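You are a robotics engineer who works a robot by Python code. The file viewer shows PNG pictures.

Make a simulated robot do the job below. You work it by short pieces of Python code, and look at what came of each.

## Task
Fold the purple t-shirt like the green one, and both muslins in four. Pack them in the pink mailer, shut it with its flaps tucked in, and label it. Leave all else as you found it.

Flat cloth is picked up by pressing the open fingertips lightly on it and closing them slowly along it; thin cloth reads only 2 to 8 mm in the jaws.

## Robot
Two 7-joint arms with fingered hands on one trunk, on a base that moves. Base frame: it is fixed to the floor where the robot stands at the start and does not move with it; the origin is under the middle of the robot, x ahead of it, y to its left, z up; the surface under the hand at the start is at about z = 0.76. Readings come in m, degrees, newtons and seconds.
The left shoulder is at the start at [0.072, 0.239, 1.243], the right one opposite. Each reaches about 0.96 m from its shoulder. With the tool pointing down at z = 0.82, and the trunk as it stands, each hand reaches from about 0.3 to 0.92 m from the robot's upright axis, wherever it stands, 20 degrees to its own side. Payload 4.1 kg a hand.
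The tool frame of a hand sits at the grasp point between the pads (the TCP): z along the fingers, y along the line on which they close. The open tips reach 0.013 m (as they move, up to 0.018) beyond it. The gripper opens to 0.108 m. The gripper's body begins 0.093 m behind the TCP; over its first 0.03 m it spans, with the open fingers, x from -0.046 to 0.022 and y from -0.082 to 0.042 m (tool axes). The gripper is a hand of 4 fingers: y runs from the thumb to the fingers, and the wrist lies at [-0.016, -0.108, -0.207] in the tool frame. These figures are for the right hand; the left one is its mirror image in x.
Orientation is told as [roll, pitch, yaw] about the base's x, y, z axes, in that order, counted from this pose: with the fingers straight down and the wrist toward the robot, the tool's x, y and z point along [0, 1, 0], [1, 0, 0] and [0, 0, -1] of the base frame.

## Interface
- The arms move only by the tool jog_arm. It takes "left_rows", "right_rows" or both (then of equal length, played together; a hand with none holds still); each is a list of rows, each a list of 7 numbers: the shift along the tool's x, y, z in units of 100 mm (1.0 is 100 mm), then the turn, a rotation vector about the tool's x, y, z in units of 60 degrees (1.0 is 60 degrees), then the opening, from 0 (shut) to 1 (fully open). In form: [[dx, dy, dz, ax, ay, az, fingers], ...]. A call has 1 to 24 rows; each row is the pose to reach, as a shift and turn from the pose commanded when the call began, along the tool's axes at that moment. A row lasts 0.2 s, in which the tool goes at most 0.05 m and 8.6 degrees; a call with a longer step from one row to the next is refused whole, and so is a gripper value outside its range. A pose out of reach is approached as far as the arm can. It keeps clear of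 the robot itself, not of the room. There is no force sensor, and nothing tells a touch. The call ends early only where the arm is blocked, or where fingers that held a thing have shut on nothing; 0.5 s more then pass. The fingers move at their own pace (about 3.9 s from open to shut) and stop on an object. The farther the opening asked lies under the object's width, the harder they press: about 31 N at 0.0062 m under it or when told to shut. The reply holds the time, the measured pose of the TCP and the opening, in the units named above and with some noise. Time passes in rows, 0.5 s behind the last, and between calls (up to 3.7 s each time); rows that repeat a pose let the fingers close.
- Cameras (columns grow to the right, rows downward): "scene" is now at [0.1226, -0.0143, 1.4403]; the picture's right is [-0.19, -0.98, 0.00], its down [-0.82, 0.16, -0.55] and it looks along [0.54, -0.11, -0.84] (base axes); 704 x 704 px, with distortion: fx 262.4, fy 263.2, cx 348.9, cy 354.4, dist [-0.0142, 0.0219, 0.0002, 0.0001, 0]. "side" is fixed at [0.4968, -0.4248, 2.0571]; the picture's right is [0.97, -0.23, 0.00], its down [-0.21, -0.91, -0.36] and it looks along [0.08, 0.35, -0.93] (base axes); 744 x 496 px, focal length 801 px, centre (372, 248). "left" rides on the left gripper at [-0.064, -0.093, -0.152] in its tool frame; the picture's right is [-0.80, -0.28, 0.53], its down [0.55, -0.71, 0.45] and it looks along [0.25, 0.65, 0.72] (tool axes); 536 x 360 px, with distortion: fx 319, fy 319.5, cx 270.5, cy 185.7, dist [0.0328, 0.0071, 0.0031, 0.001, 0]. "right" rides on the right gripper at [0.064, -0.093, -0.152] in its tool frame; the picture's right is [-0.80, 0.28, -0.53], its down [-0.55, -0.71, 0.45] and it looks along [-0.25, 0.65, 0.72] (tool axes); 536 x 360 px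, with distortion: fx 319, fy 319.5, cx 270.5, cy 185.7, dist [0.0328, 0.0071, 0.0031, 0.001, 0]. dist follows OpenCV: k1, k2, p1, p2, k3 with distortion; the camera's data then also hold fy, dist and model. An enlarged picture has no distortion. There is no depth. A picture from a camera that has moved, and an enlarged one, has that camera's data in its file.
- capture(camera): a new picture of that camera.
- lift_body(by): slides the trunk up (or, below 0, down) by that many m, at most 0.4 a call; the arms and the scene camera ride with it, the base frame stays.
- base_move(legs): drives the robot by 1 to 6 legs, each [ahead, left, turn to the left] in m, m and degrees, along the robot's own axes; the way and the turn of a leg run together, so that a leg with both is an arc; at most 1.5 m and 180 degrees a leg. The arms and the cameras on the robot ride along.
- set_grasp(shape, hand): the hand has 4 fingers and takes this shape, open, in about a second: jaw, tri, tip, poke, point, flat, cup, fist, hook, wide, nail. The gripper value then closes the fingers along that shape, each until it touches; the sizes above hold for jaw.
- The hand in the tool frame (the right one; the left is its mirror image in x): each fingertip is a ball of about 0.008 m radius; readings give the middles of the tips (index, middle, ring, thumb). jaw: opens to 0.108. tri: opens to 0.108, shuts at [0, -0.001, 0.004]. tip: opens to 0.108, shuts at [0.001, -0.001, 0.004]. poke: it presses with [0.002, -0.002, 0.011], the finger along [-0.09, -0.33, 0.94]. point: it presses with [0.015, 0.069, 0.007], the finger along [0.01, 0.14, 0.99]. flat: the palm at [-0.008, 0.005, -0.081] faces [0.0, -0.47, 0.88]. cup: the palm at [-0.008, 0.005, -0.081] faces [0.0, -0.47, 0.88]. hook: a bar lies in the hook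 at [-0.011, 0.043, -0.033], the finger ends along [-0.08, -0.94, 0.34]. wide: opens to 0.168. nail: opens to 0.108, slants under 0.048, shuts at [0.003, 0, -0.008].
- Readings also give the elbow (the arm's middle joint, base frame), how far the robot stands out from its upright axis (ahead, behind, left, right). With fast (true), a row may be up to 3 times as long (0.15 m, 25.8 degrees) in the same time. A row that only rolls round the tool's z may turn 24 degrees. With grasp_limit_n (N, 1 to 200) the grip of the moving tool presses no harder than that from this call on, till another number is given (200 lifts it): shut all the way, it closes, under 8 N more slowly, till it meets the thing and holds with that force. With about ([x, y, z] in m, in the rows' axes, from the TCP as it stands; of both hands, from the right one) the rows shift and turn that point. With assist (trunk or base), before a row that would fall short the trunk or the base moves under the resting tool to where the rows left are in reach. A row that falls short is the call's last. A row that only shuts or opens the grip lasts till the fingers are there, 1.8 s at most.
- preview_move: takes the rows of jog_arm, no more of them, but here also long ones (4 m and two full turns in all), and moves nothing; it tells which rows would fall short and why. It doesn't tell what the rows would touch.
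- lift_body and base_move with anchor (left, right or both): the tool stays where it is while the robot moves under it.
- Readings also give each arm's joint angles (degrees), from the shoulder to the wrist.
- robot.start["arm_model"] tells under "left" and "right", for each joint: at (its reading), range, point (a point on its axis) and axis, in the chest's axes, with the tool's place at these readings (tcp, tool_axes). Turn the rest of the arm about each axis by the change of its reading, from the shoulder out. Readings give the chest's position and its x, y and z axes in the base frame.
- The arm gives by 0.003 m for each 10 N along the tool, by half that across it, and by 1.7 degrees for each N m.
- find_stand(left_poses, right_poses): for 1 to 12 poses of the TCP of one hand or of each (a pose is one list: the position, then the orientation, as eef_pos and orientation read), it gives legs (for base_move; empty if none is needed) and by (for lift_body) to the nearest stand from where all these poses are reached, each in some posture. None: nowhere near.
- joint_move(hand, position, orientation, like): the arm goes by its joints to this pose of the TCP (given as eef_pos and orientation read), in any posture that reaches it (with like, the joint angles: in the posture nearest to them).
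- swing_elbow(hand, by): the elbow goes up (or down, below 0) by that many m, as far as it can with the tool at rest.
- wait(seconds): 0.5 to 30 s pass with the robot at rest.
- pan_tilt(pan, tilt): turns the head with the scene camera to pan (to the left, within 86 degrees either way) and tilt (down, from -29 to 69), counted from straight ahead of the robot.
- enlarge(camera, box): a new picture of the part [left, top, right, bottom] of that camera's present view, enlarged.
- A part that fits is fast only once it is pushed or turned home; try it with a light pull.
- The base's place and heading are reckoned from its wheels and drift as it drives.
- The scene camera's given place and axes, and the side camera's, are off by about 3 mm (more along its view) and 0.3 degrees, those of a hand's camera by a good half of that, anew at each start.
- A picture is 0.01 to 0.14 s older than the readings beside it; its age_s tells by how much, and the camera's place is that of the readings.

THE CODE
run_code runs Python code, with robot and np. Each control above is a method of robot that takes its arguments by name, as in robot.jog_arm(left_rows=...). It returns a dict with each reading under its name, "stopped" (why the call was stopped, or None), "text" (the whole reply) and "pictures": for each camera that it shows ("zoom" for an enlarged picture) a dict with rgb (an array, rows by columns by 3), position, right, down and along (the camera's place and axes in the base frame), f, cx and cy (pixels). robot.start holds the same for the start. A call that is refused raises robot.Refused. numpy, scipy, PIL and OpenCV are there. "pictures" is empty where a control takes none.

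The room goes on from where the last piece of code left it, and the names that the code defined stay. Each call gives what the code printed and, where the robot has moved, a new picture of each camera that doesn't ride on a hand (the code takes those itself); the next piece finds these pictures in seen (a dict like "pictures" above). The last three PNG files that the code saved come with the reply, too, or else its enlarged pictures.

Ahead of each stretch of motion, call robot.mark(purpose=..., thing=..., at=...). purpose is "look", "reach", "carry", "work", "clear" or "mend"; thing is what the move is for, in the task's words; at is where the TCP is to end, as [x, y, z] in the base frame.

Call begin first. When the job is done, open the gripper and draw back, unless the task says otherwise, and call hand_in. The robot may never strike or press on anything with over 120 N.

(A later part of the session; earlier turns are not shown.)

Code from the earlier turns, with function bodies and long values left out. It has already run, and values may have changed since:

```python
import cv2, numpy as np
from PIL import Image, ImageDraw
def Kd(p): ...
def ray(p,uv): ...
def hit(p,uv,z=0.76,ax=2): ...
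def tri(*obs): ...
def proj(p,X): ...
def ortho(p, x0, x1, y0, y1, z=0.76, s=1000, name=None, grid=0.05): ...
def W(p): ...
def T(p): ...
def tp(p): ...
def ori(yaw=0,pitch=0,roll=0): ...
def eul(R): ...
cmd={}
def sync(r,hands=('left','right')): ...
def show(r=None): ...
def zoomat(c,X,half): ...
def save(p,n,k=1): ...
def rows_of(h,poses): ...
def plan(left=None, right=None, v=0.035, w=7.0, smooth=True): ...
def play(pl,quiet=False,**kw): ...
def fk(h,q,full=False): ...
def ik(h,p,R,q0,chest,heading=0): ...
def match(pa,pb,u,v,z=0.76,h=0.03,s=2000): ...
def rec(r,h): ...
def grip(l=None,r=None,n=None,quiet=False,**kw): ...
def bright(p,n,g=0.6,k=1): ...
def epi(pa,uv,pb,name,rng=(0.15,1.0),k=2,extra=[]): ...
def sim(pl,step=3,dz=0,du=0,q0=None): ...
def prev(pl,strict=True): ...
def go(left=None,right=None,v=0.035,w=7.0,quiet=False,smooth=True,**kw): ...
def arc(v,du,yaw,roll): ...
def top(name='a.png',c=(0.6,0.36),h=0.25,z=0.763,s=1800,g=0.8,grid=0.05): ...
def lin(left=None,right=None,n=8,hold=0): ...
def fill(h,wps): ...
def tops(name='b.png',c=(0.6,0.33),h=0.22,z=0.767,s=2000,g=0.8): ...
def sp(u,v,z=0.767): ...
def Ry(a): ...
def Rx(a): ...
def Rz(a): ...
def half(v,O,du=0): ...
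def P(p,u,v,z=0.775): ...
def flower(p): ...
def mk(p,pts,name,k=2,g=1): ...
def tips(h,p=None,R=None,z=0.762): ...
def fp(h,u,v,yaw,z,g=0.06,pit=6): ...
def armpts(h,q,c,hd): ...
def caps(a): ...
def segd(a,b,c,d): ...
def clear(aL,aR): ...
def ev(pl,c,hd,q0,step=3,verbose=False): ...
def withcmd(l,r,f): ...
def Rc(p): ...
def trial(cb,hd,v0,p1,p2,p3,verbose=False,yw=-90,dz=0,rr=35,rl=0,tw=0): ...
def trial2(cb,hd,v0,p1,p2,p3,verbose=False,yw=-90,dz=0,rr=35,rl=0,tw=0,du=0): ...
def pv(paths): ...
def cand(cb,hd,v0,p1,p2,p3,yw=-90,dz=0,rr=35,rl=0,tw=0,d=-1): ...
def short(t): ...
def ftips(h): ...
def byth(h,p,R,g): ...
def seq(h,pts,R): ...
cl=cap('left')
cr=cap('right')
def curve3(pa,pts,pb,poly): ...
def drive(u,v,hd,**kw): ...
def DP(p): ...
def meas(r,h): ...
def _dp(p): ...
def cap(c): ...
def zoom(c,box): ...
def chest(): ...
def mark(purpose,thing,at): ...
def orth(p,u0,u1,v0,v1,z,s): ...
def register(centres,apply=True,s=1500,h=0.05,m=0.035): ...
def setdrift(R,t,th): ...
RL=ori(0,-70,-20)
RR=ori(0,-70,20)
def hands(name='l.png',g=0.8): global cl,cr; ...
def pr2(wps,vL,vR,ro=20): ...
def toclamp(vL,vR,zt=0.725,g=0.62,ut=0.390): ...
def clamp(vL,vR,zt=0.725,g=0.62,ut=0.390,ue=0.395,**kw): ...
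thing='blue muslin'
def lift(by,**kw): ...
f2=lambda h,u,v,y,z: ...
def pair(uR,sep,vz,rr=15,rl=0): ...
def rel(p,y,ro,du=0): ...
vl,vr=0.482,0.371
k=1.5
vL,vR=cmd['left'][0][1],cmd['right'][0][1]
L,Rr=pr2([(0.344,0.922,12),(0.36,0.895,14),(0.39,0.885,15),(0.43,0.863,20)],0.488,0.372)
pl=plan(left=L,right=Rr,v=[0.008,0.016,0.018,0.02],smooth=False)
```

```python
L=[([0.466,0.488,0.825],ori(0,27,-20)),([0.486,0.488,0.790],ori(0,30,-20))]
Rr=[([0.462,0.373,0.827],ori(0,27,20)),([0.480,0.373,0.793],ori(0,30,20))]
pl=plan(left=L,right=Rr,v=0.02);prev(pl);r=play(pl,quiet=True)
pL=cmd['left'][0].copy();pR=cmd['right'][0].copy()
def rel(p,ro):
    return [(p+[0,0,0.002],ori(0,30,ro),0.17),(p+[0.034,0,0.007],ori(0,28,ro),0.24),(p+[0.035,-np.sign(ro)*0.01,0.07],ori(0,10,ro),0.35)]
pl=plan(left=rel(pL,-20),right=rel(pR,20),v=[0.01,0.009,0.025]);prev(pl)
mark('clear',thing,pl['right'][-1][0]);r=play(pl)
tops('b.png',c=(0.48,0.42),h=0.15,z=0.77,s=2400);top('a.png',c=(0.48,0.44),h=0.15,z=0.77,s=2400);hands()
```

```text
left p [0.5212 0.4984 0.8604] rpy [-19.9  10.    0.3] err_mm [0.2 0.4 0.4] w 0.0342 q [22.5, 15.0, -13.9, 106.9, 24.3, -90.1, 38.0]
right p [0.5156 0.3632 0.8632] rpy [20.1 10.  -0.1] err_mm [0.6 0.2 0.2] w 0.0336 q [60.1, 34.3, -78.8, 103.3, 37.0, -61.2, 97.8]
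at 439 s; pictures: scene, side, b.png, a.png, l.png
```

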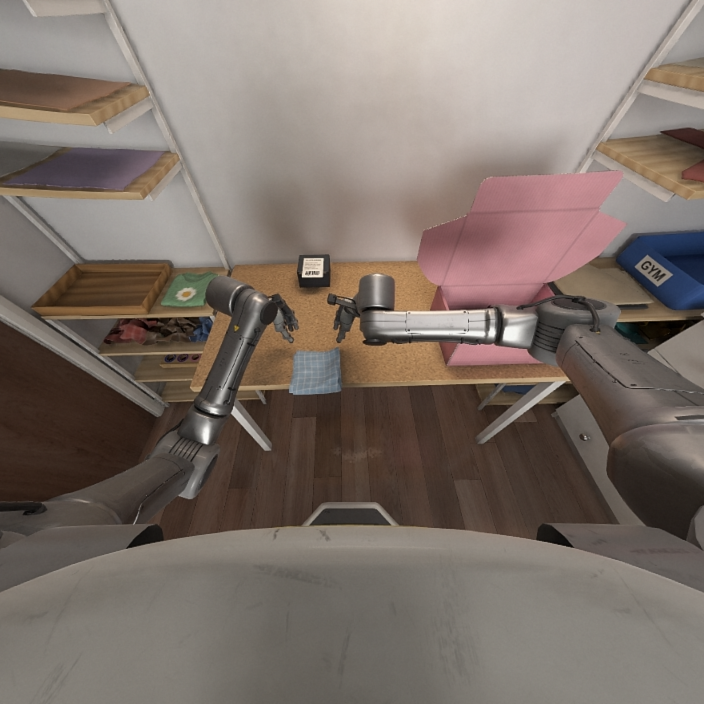

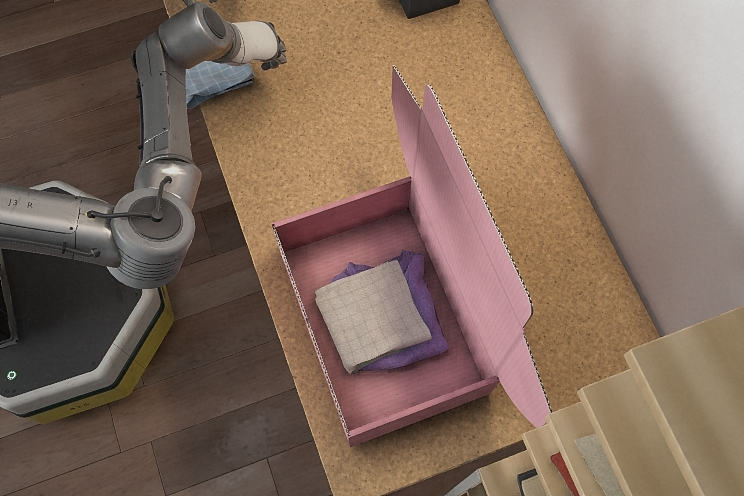

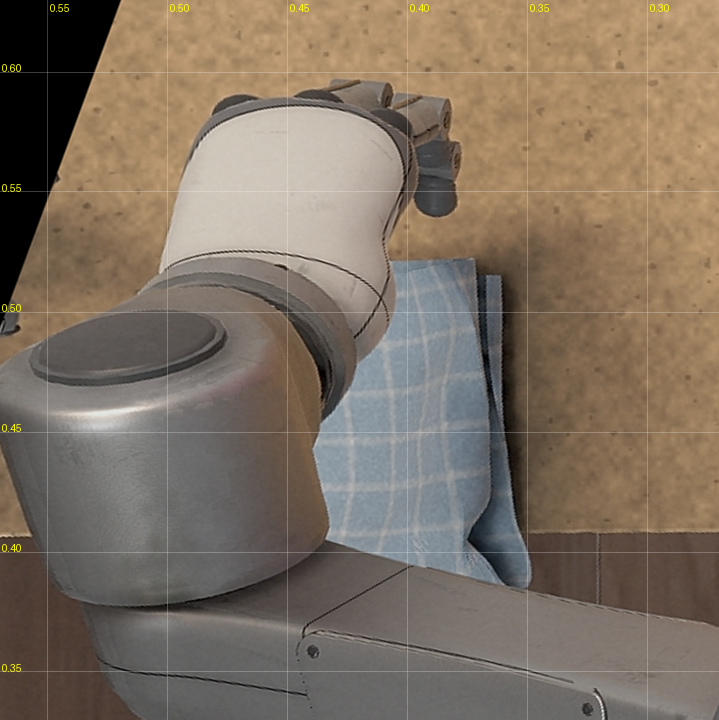

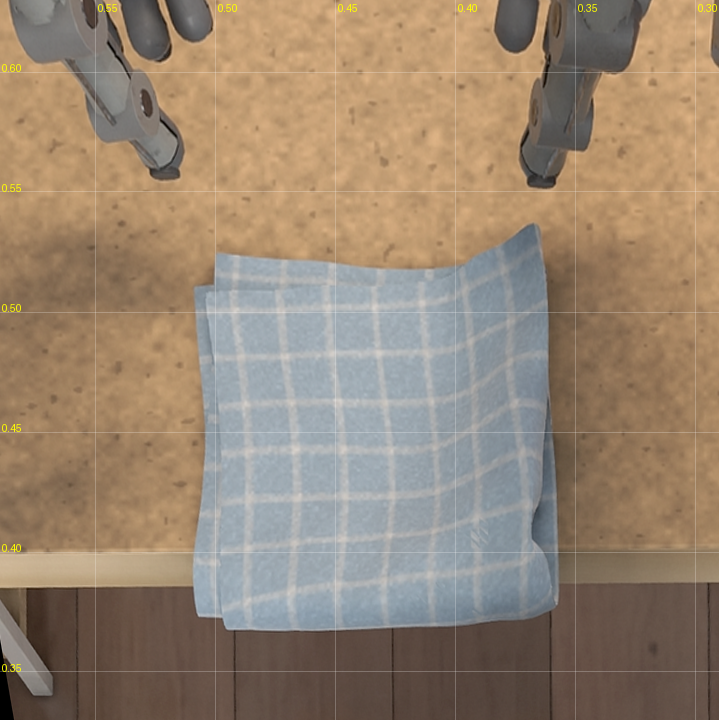

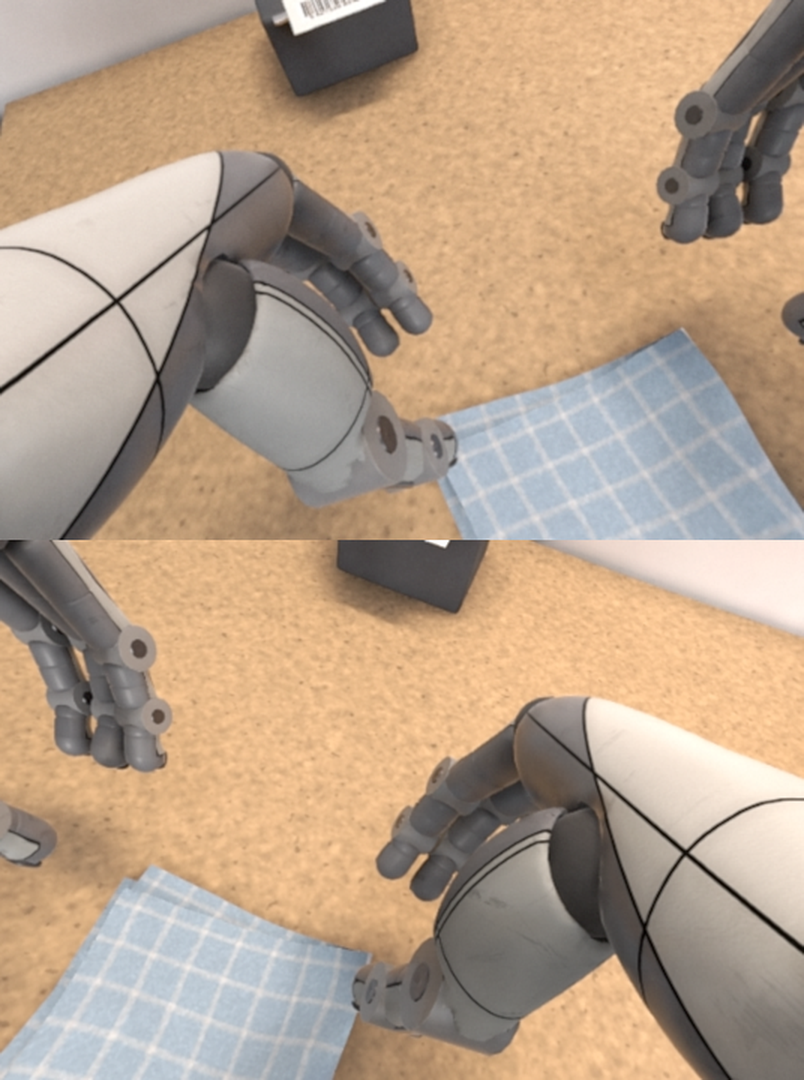

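```python
pl=toclamp(0.481,0.375,zt=0.723,g=0.66);prev(pl)
mark('reach',thing,pl['right'][-1][0]);r=play(pl);hands()
```

```text
left p [0.4006 0.483  0.7638] rpy [-20.2 -70.1   0. ] err_mm [-0.2 -0.2  0. ] w 0.072 q [-16.8, 2.8, -19.1, 86.2, -3.0, 38.4, 7.9]
right p [0.4006 0.3728 0.7638] rpy [ 19.8 -70.    0.1] err_mm [-0.2 -0.   0. ] w 0.0732 q [31.4, 19.1, -98.6, 67.4, -83.8, -84.5, 144.9]
at 442 s; pictures: scene, side, l.png
```

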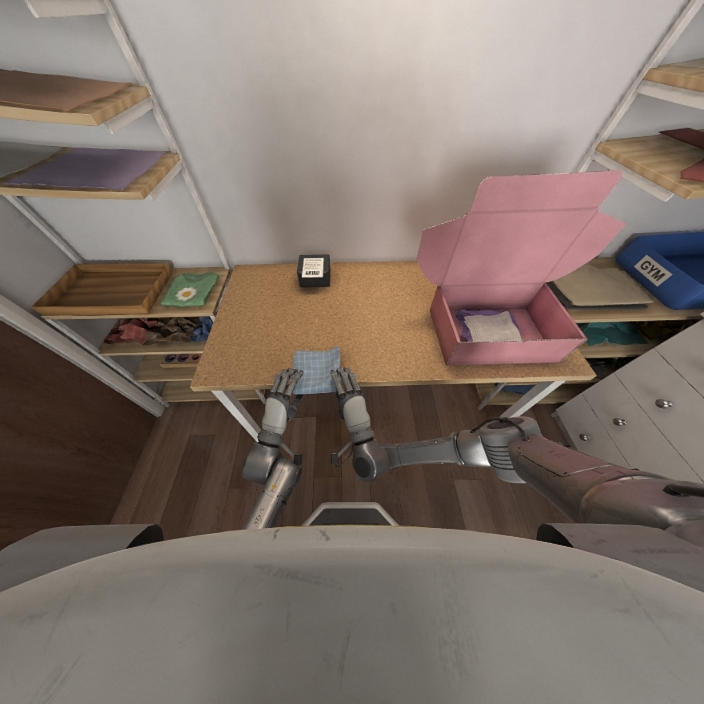

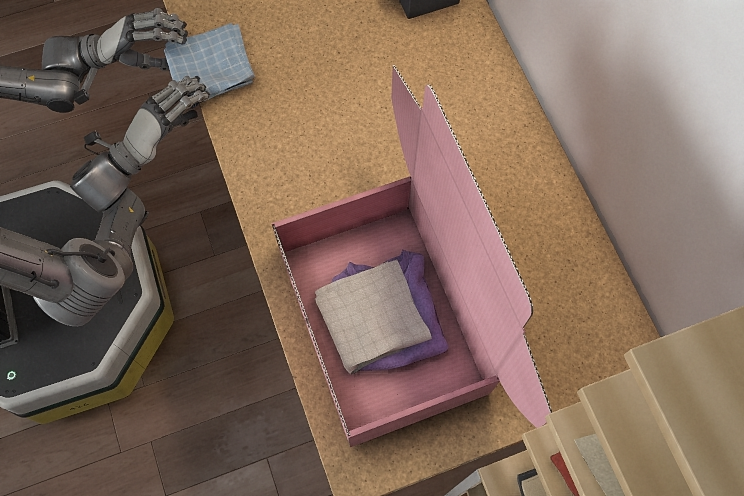

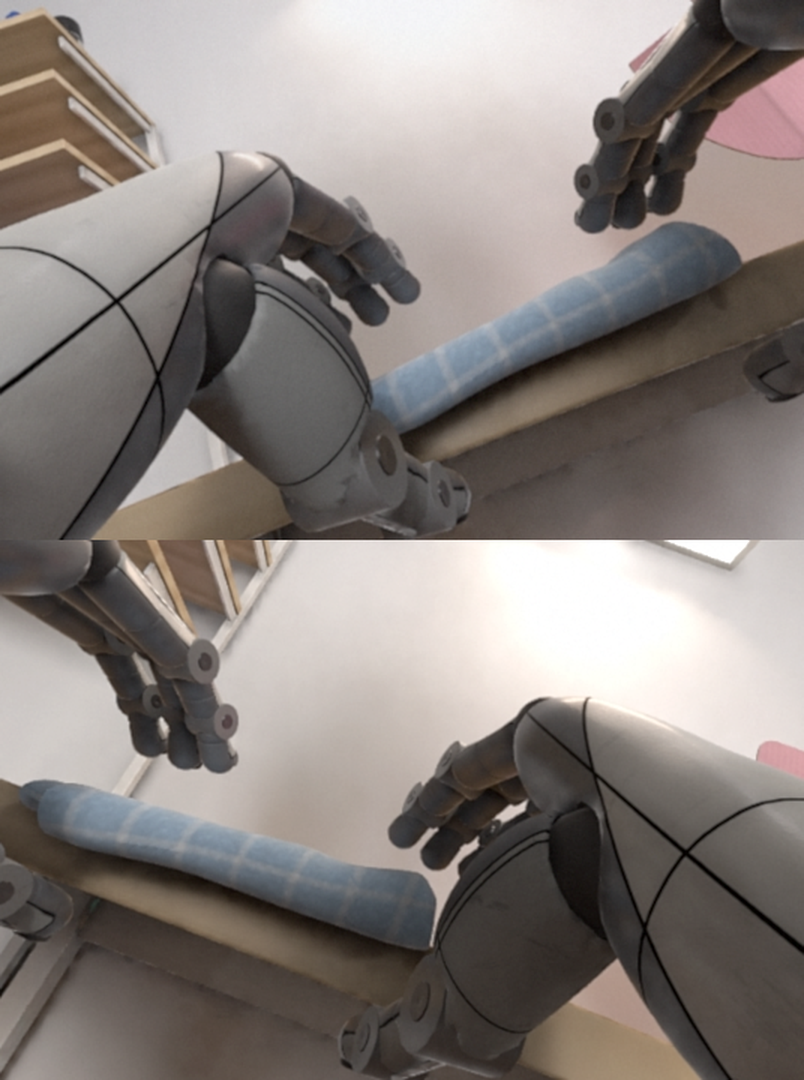

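```python
r=clamp(0.481,0.375,zt=0.723,g=0.66)
vL,vR=cmd['left'][0][1],cmd['right'][0][1]
L,Rr=pr2([(0.40,0.82,-60),(0.46,0.92,-38),(0.55,1.03,-20)],vL,vR)
pl=plan(left=L,right=Rr,v=0.028);prev(pl)
mark('carry',thing,[0.565,-0.14,1.03]);r=play(pl);hands()
bright(zoomat('side',[0.56,0.38,0.9],0.15),'b.png',0.8)
```

```text
left p [0.3962 0.4825 0.7685] rpy [-20.1 -70.1  -0.1] err_mm [ 0.4 -0.5  0.2] w 0.0078 q [-17.7, 2.8, -19.3, 87.7, -3.4, 37.6, 8.0]
right p [0.3962 0.3735 0.7682] rpy [ 19.8 -70.    0.2] err_mm [ 0.5  0.5 -0.1] w 0.0093 q [31.2, 19.5, -98.4, 68.9, -84.0, -84.6, 143.7]
left p [0.5504 0.483  1.0304] rpy [-20.2 -20.1  -0.1] err_mm [0.4 0.  0.4] w 0.0072 q [25.5, 17.6, -15.6, 123.8, 13.3, -81.0, 39.7]
right p [0.5505 0.373  1.0301] rpy [ 20.1 -19.9  -0.1] err_mm [ 0.5 -0.   0.1] w 0.009 q [61.4, 36.0, -71.5, 115.2, 10.5, -72.2, 99.9]
at 454 s; pictures: scene, side, l.png, b.png
```

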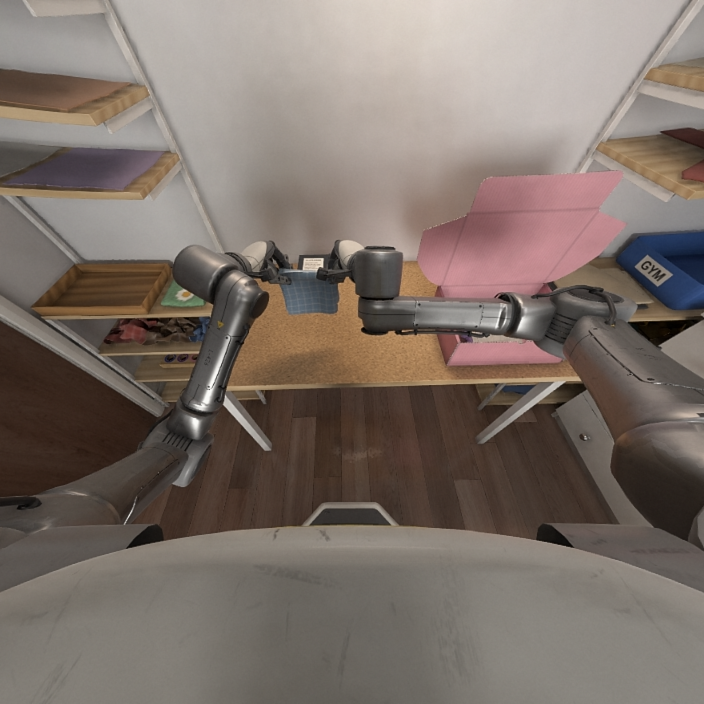

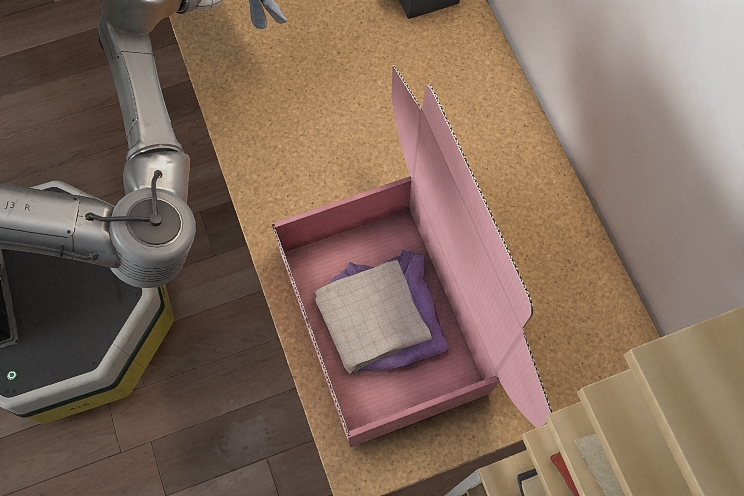

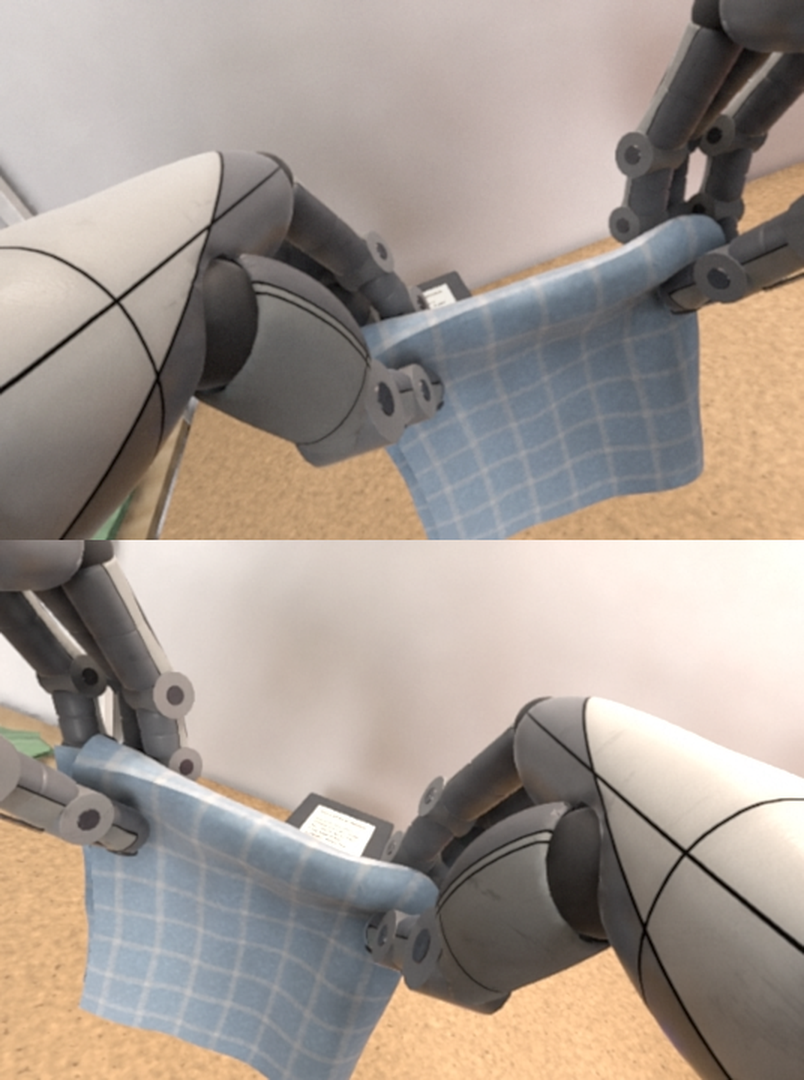

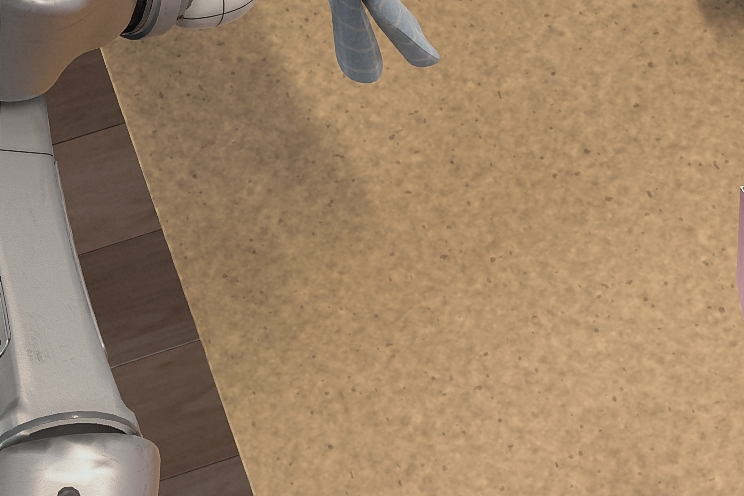

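```python
r=drive(-0.09,-0.15,0)
def reg2(cs,**kw):
    register(cs,**kw)
register([(0.74,0.42),(0.62,0.42),(0.5,0.45),(0.65,0.5)],apply=False);show()
top('a.png',c=(0.58,-0.14),h=0.25,z=0.875,s=1600)
```

```text
None (array([-0.0898, -0.1401,  1.2453]), np.float64(-0.0159334094586574))
(0.74, 0.42) 0.59 [ 0.003  -0.0063]
(0.62, 0.42) 0.98 [ 0.003  -0.0063]
(0.5, 0.45) 0.99 [ 0.003  -0.0063]
(0.65, 0.5) 0.29 [ 0.003  -0.0057]
th -0.0 shift [ 0.003  -0.0063]
left p [0.5641 0.0105 1.0302] rpy [-20.2 -20.1   1.2] err_mm [0. 0. 0.] w 0.0072 q [25.4, 17.5, -15.6, 123.8, 13.1, -80.9, 39.7]
right p [ 0.5667 -0.0992  1.0299] rpy [ 20.2 -20.    1.3] err_mm [0. 0. 0.] w 0.009 q [61.4, 36.0, -71.5, 115.2, 10.3, -72.2, 100.0]
at 459 s; pictures: scene, side, a.png
```

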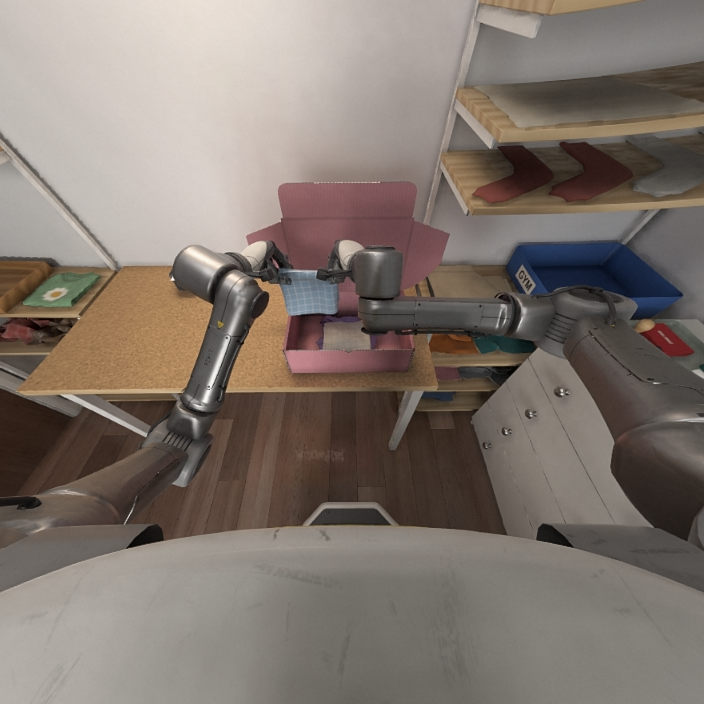

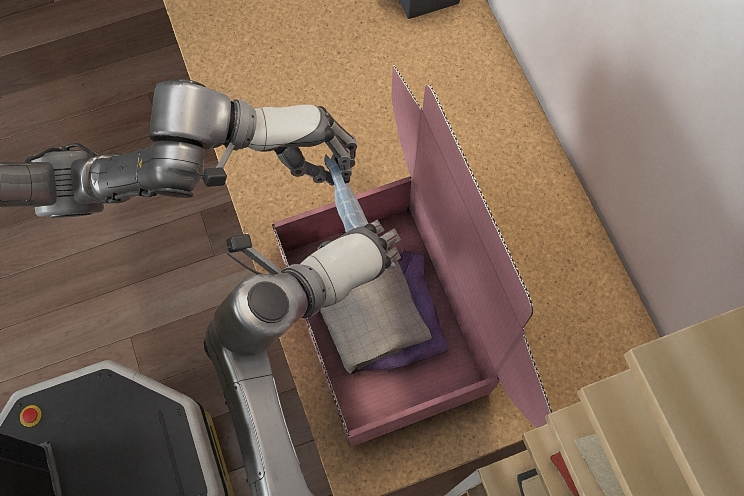

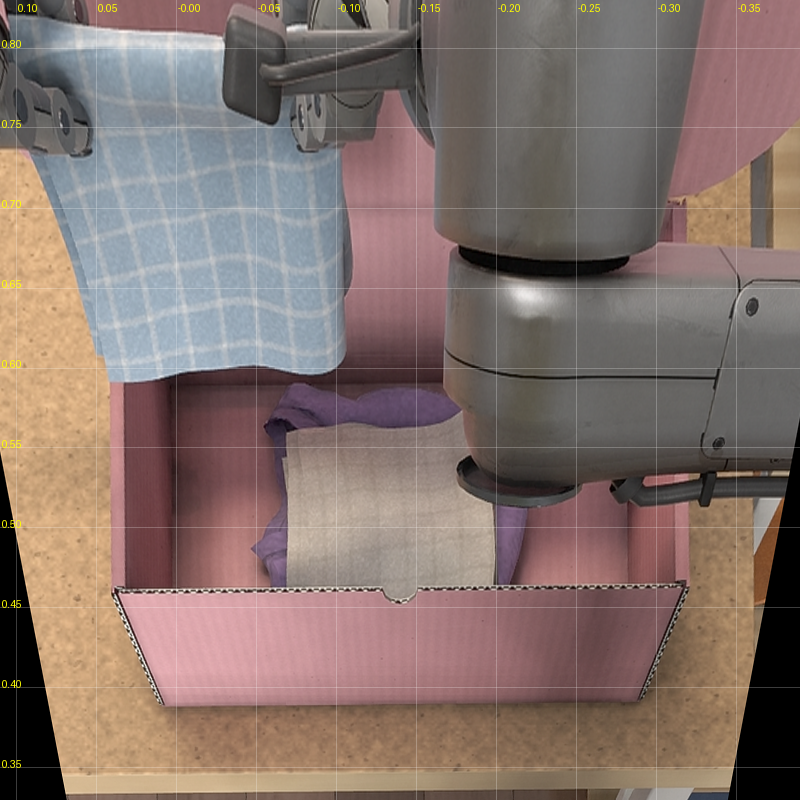

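```python
setdrift(np.eye(3),np.array([0.003,-0.0063,0]),0)
L,Rr=pr2([(0.625,1.02,-23),(0.659,0.985,-25),(0.661,0.953,-25),(0.635,0.913,-22),(0.595,0.870,-13),(0.566,0.842,-3)],-0.091,-0.201)
L[0]=([0.615,-0.065,1.025],L[0][1]);Rr[0]=([0.615,-0.175,1.025],Rr[0][1])
pl=plan(left=L,right=Rr,v=[0.028,0.025,0.02,0.018,0.018,0.015]);prev(pl)
mark('carry',thing,Rr[-1][0]);r=play(pl)
tops('b.png',c=(0.58,-0.14),h=0.2,z=0.815,s=1800);hands()
```

```text
left p [ 0.566  -0.0917  0.8419] rpy [-20.1  -3.1   0. ] err_mm [-0.  -0.7 -0.1] w 0.0072 q [23.8, 13.2, -31.0, 101.5, 10.8, -70.4, 49.1]
right p [ 0.5653 -0.2016  0.842 ] rpy [20.1 -3.1  0.2] err_mm [-0.7 -0.6 -0. ] w 0.009 q [49.7, 42.1, -76.1, 103.8, 17.0, -52.9, 97.7]
at 463 s; pictures: scene, side, b.png, l.png
```

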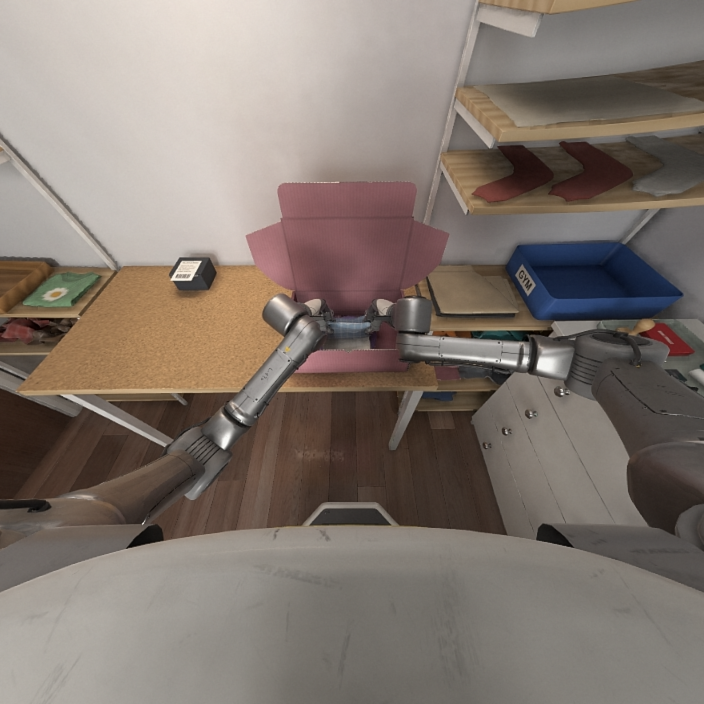

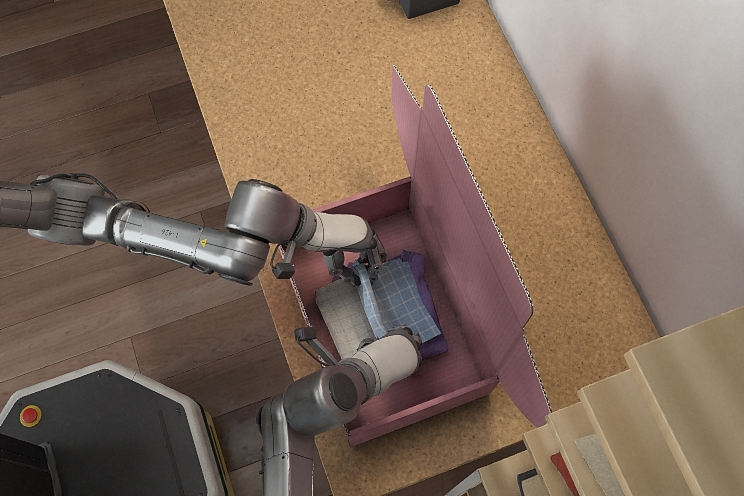

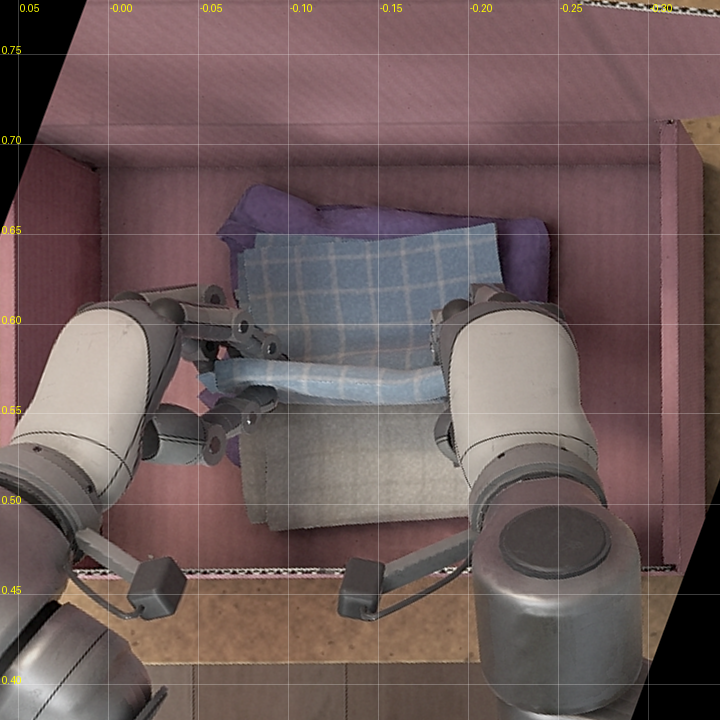

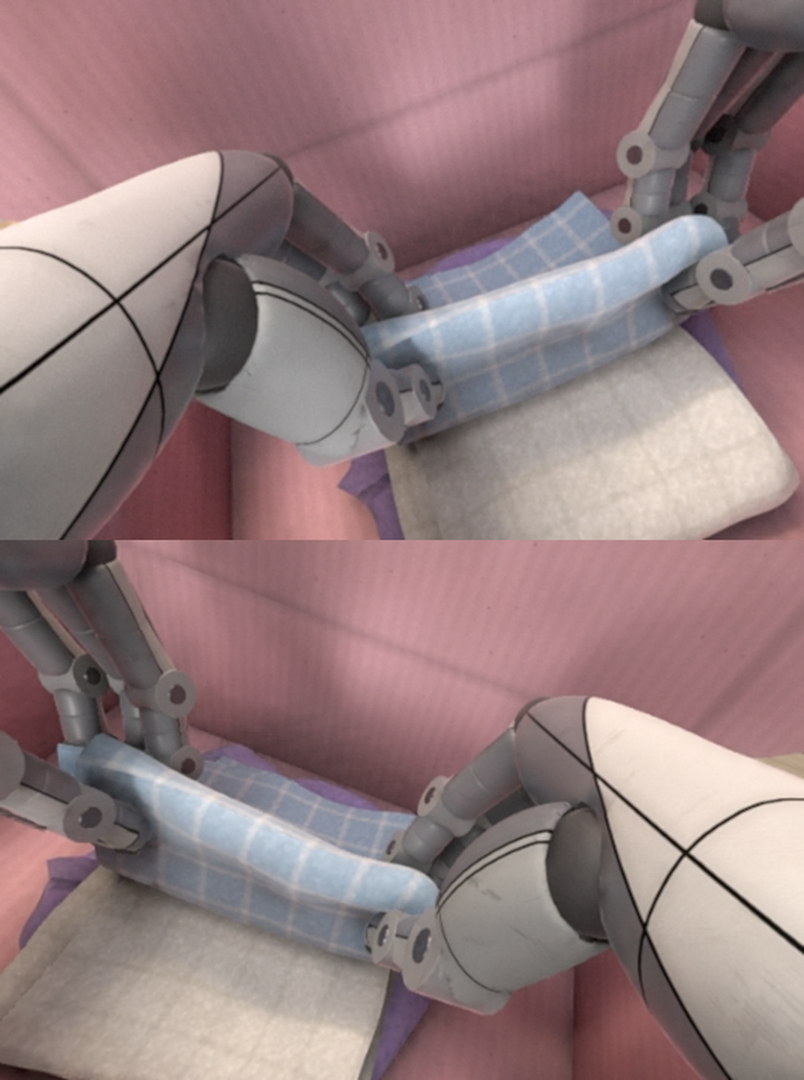

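```python
def rel(v,s):
    return [([0.551,v,0.835],ori(0,6,-20*s),0.05),([0.547,v+0.004*s,0.835],ori(0,10,-18*s),0.22),([0.541,v+0.03*s,0.845],ori(0,12,-10*s),0.25),([0.53,v+0.036*s,0.94],ori(0,0,-8*s),0.25)]
pl=plan(left=rel(-0.091,1),right=rel(-0.201,-1),v=[0.006,0.01,0.01,0.028]);prev(pl)
mark('clear',thing,pl['right'][-1][0]);r=play(pl)
tops('b.png',c=(0.58,-0.14),h=0.2,z=0.815,s=1800);bright(zoomat('scene',[0.66,-0.145,1.0],0.36),'a.png',0.7,1.4);hands()
```

```text
left p [ 0.53   -0.0558  0.9399] rpy [-7.8  0.1  0.3] err_mm [ 0.  -0.8 -0.1] w 0.0246 q [31.4, 17.7, -32.1, 115.7, 12.6, -97.7, 50.3]
right p [ 0.5292 -0.2371  0.9401] rpy [ 7.9  0.2 -0.2] err_mm [-0.8 -0.1  0.1] w 0.0264 q [63.1, 50.2, -78.9, 120.6, 32.4, -72.7, 95.9]
at 467 s; pictures: scene, side, b.png, a.png, l.png
```

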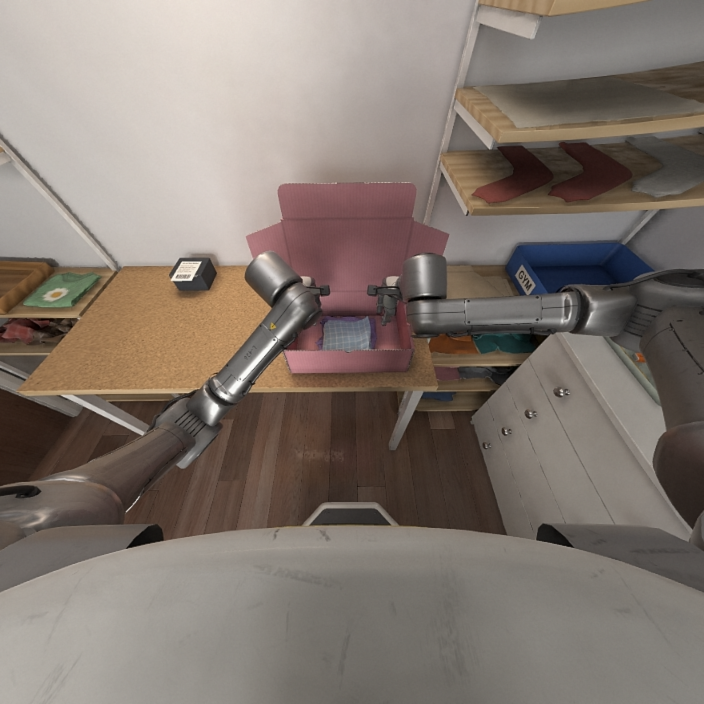

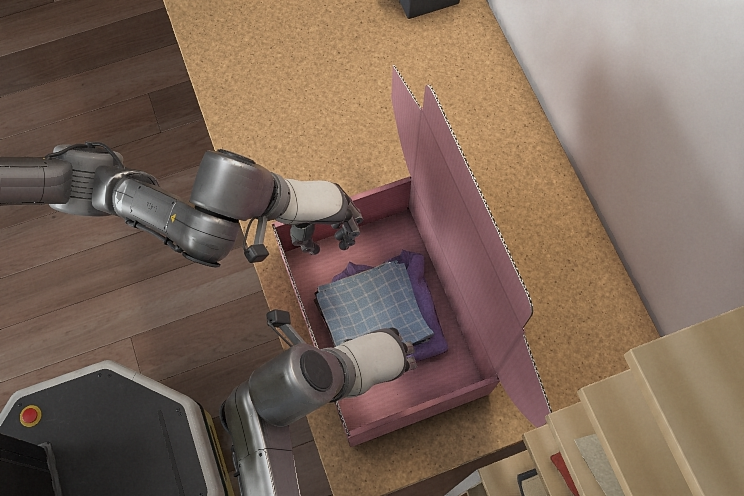

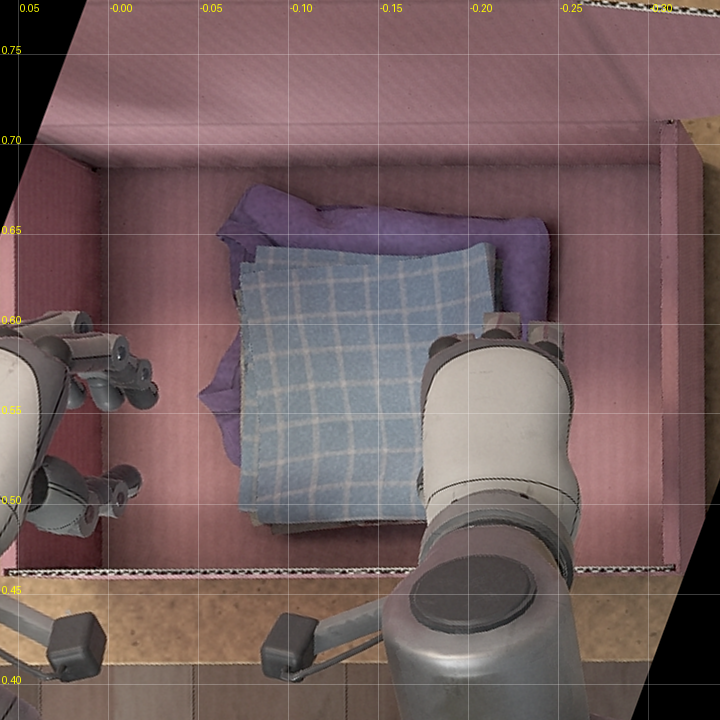

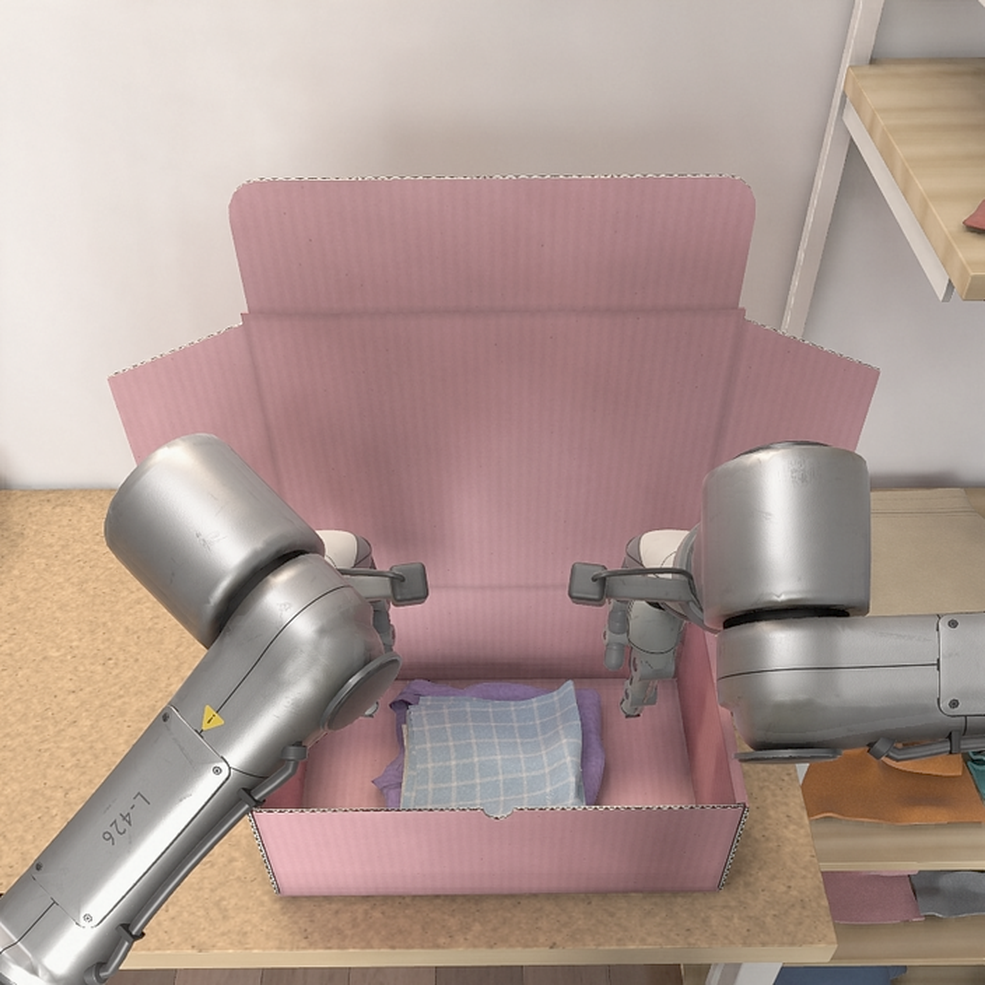

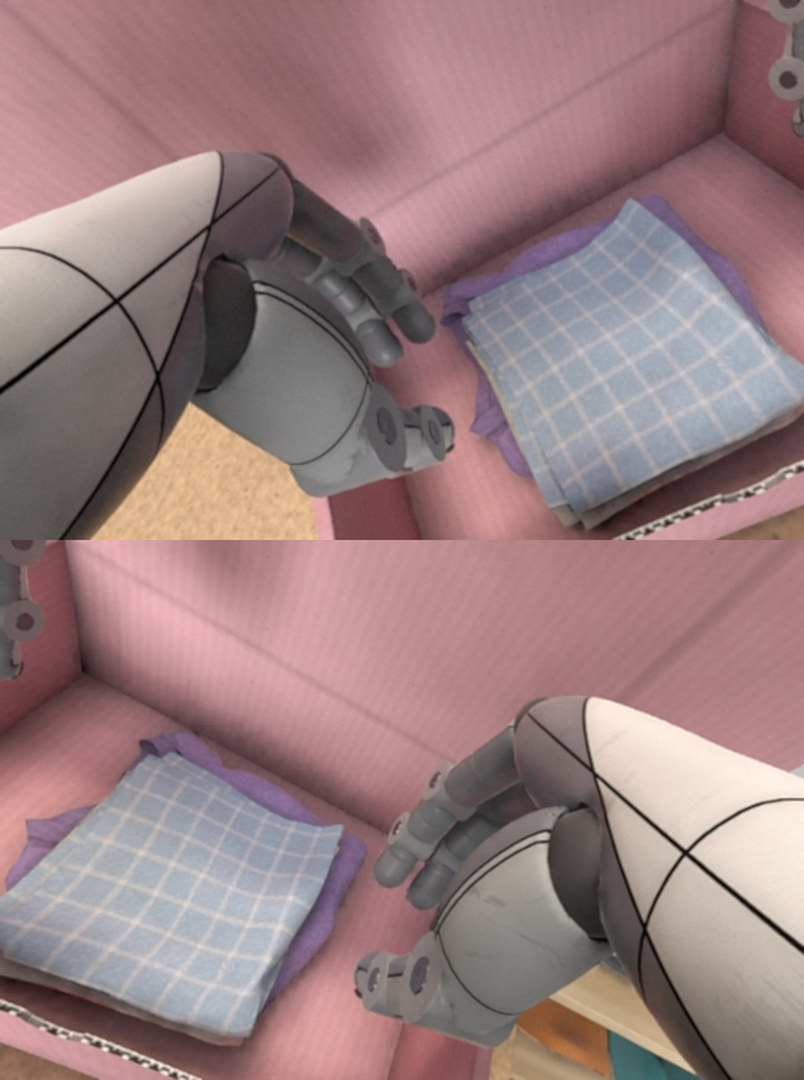

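```python
A1=zoomat('scene',[0.71,0.04,1.1],0.15);A2=zoomat('scene',[0.71,-0.33,1.1],0.15)
S1=zoom('side',[330,40,540,180]);S2=zoom('side',[420,280,630,440])
bright(A1,'a.png',0.7);bright(A2,'b.png',0.7)
Image.fromarray(np.vstack([S1['rgb'],S2['rgb'][:,:S1['rgb'].shape[1]]]) if S2['rgb'].shape[1]>=S1['rgb'].shape[1] else S1['rgb']).save('c.png');print(S1['rgb'].shape,S2['rgb'].shape)
```

```text
(496, 744, 3) (496, 744, 3)
at 467 s; pictures: a.png, b.png, c.png
```

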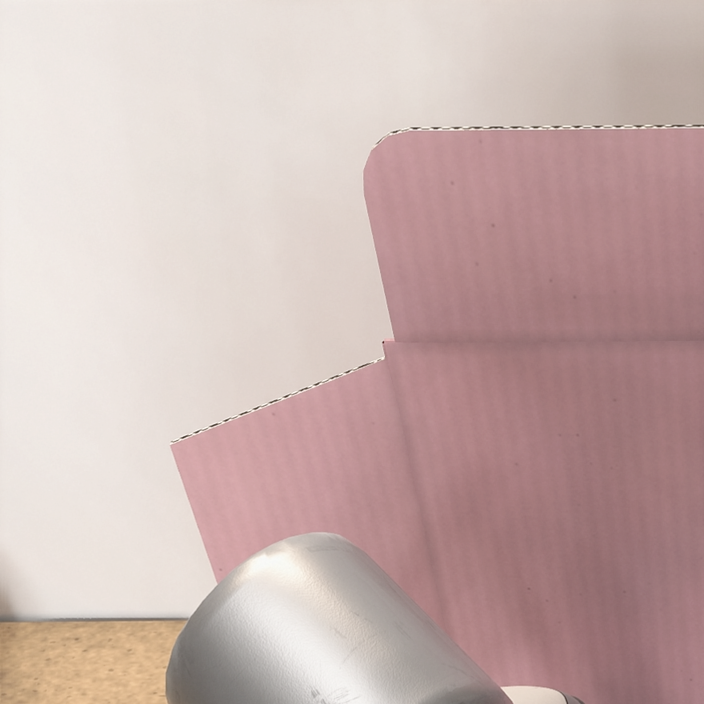

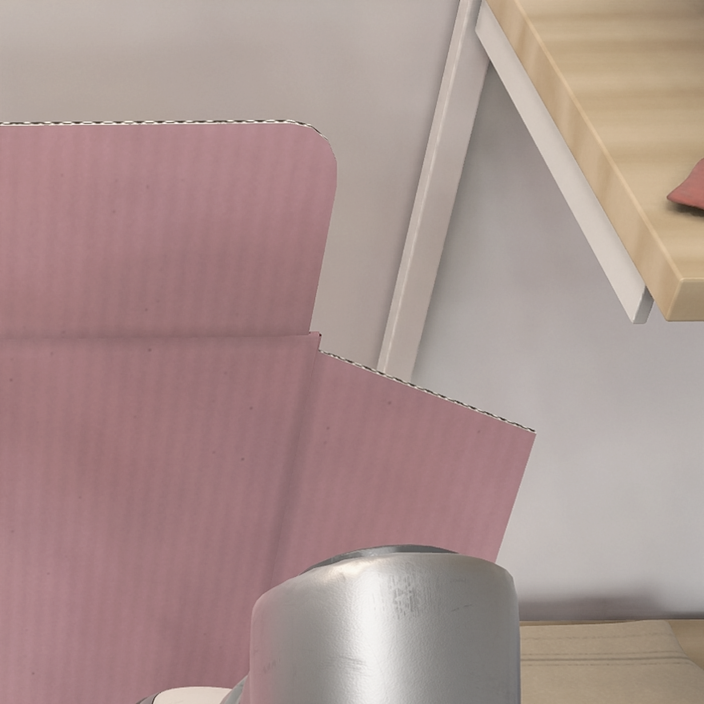

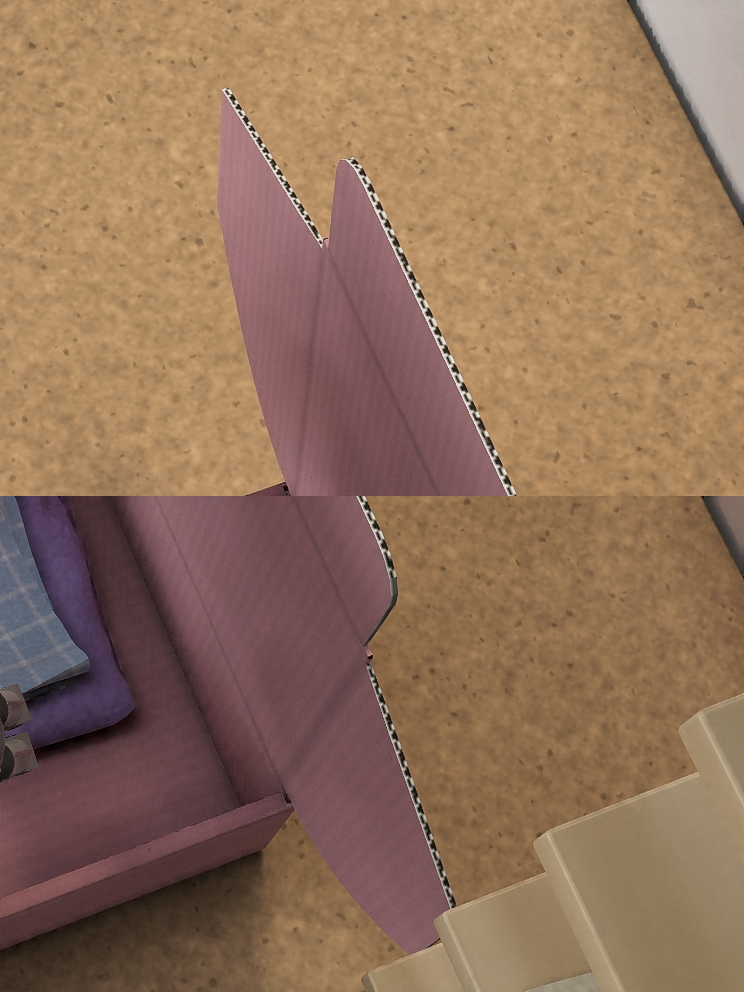

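```python
for n,a,b in(('Ltip',(A1,(171,443)),(S1,(224,91))),('Lroot',(A1,(385,358)),(S1,(323,247))),('Lcorner',(A1,(384,342)),(S1,(326,240))),('Rroot',(A2,(319,350)),(S2,(368,169))),('Rcorner',(A2,(319,333)),(S2,(371,158))),('Rflaproot',(A2,(310,333)),(S2,(364,150))),('Ltop',(A1,(400,130)),(S1,(353,162)))):
    print(n,tri(a,b))
print('Rtip',hit(A2,(536,433),0.70,0))
print('hingeR',hit(S2,(285,297),0.875),hit(S2,(290,310),0.875),'hingeL',hit(S1,(287,487),0.875))
print('L flap low',hit(S1,(219,203),0.697,0),[hit(S1,(219,203),z).round(3) for z in (0.95,0.97,0.99)],[hit(S2,(410,456),z).round(3) for z in (0.95,0.97,0.99)])
B1=zoomat('scene',[0.47,0.02,0.86],0.04);B2=zoomat('scene',[0.47,-0.315,0.86],0.04);S3=zoomat('side',[0.47,-0.315,0.87],0.04);S4=zoomat('side',[0.70,-0.315,0.875],0.04)
bright(B2,'a.png',0.7);Image.fromarray(np.vstack([S3['rgb'],S4['rgb']])).save('b.png');bright(zoomat('left',[0.69,-0.3,0.87],0.15),'c.png',0.7,1.5)
```

```text
Ltip (array([0.6964, 0.1247, 1.068 ]), np.float64(0.0011511844462848328))
Lroot (array([0.6977, 0.0231, 1.1049]), np.float64(0.0010514735352938037))
Lcorner (array([0.6981, 0.0222, 1.1113]), np.float64(0.0011003844638156324))
Rroot (array([ 0.6998, -0.3131,  1.1067]), np.float64(0.0013964436962858463))
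Rcorner (array([ 0.7006, -0.3113,  1.1137]), np.float64(0.0007924338867984583))
Rflaproot (array([ 0.6992, -0.3074,  1.1143]), np.float64(0.0009440298192199712))
Ltop (array([0.6959, 0.0013, 1.1932]), np.float64(0.0017322455448539533))
Rtip [ 0.7    -0.4142  1.0708]
hingeR [ 0.6993 -0.3172  0.875 ] [ 0.6991 -0.3238  0.875 ] hingeL [0.6978 0.0318 0.875 ]
L flap low [0.697 0.125 0.979] [array([0.704, 0.141, 0.95 ]), array([0.699, 0.13 , 0.97 ]), array([0.694, 0.119, 0.99 ])] [array([ 0.706, -0.412,  0.95 ]), array([ 0.701, -0.413,  0.97 ]), array([ 0.697, -0.414,  0.99 ])]
at 467 s; pictures: a.png, b.png, c.png
```

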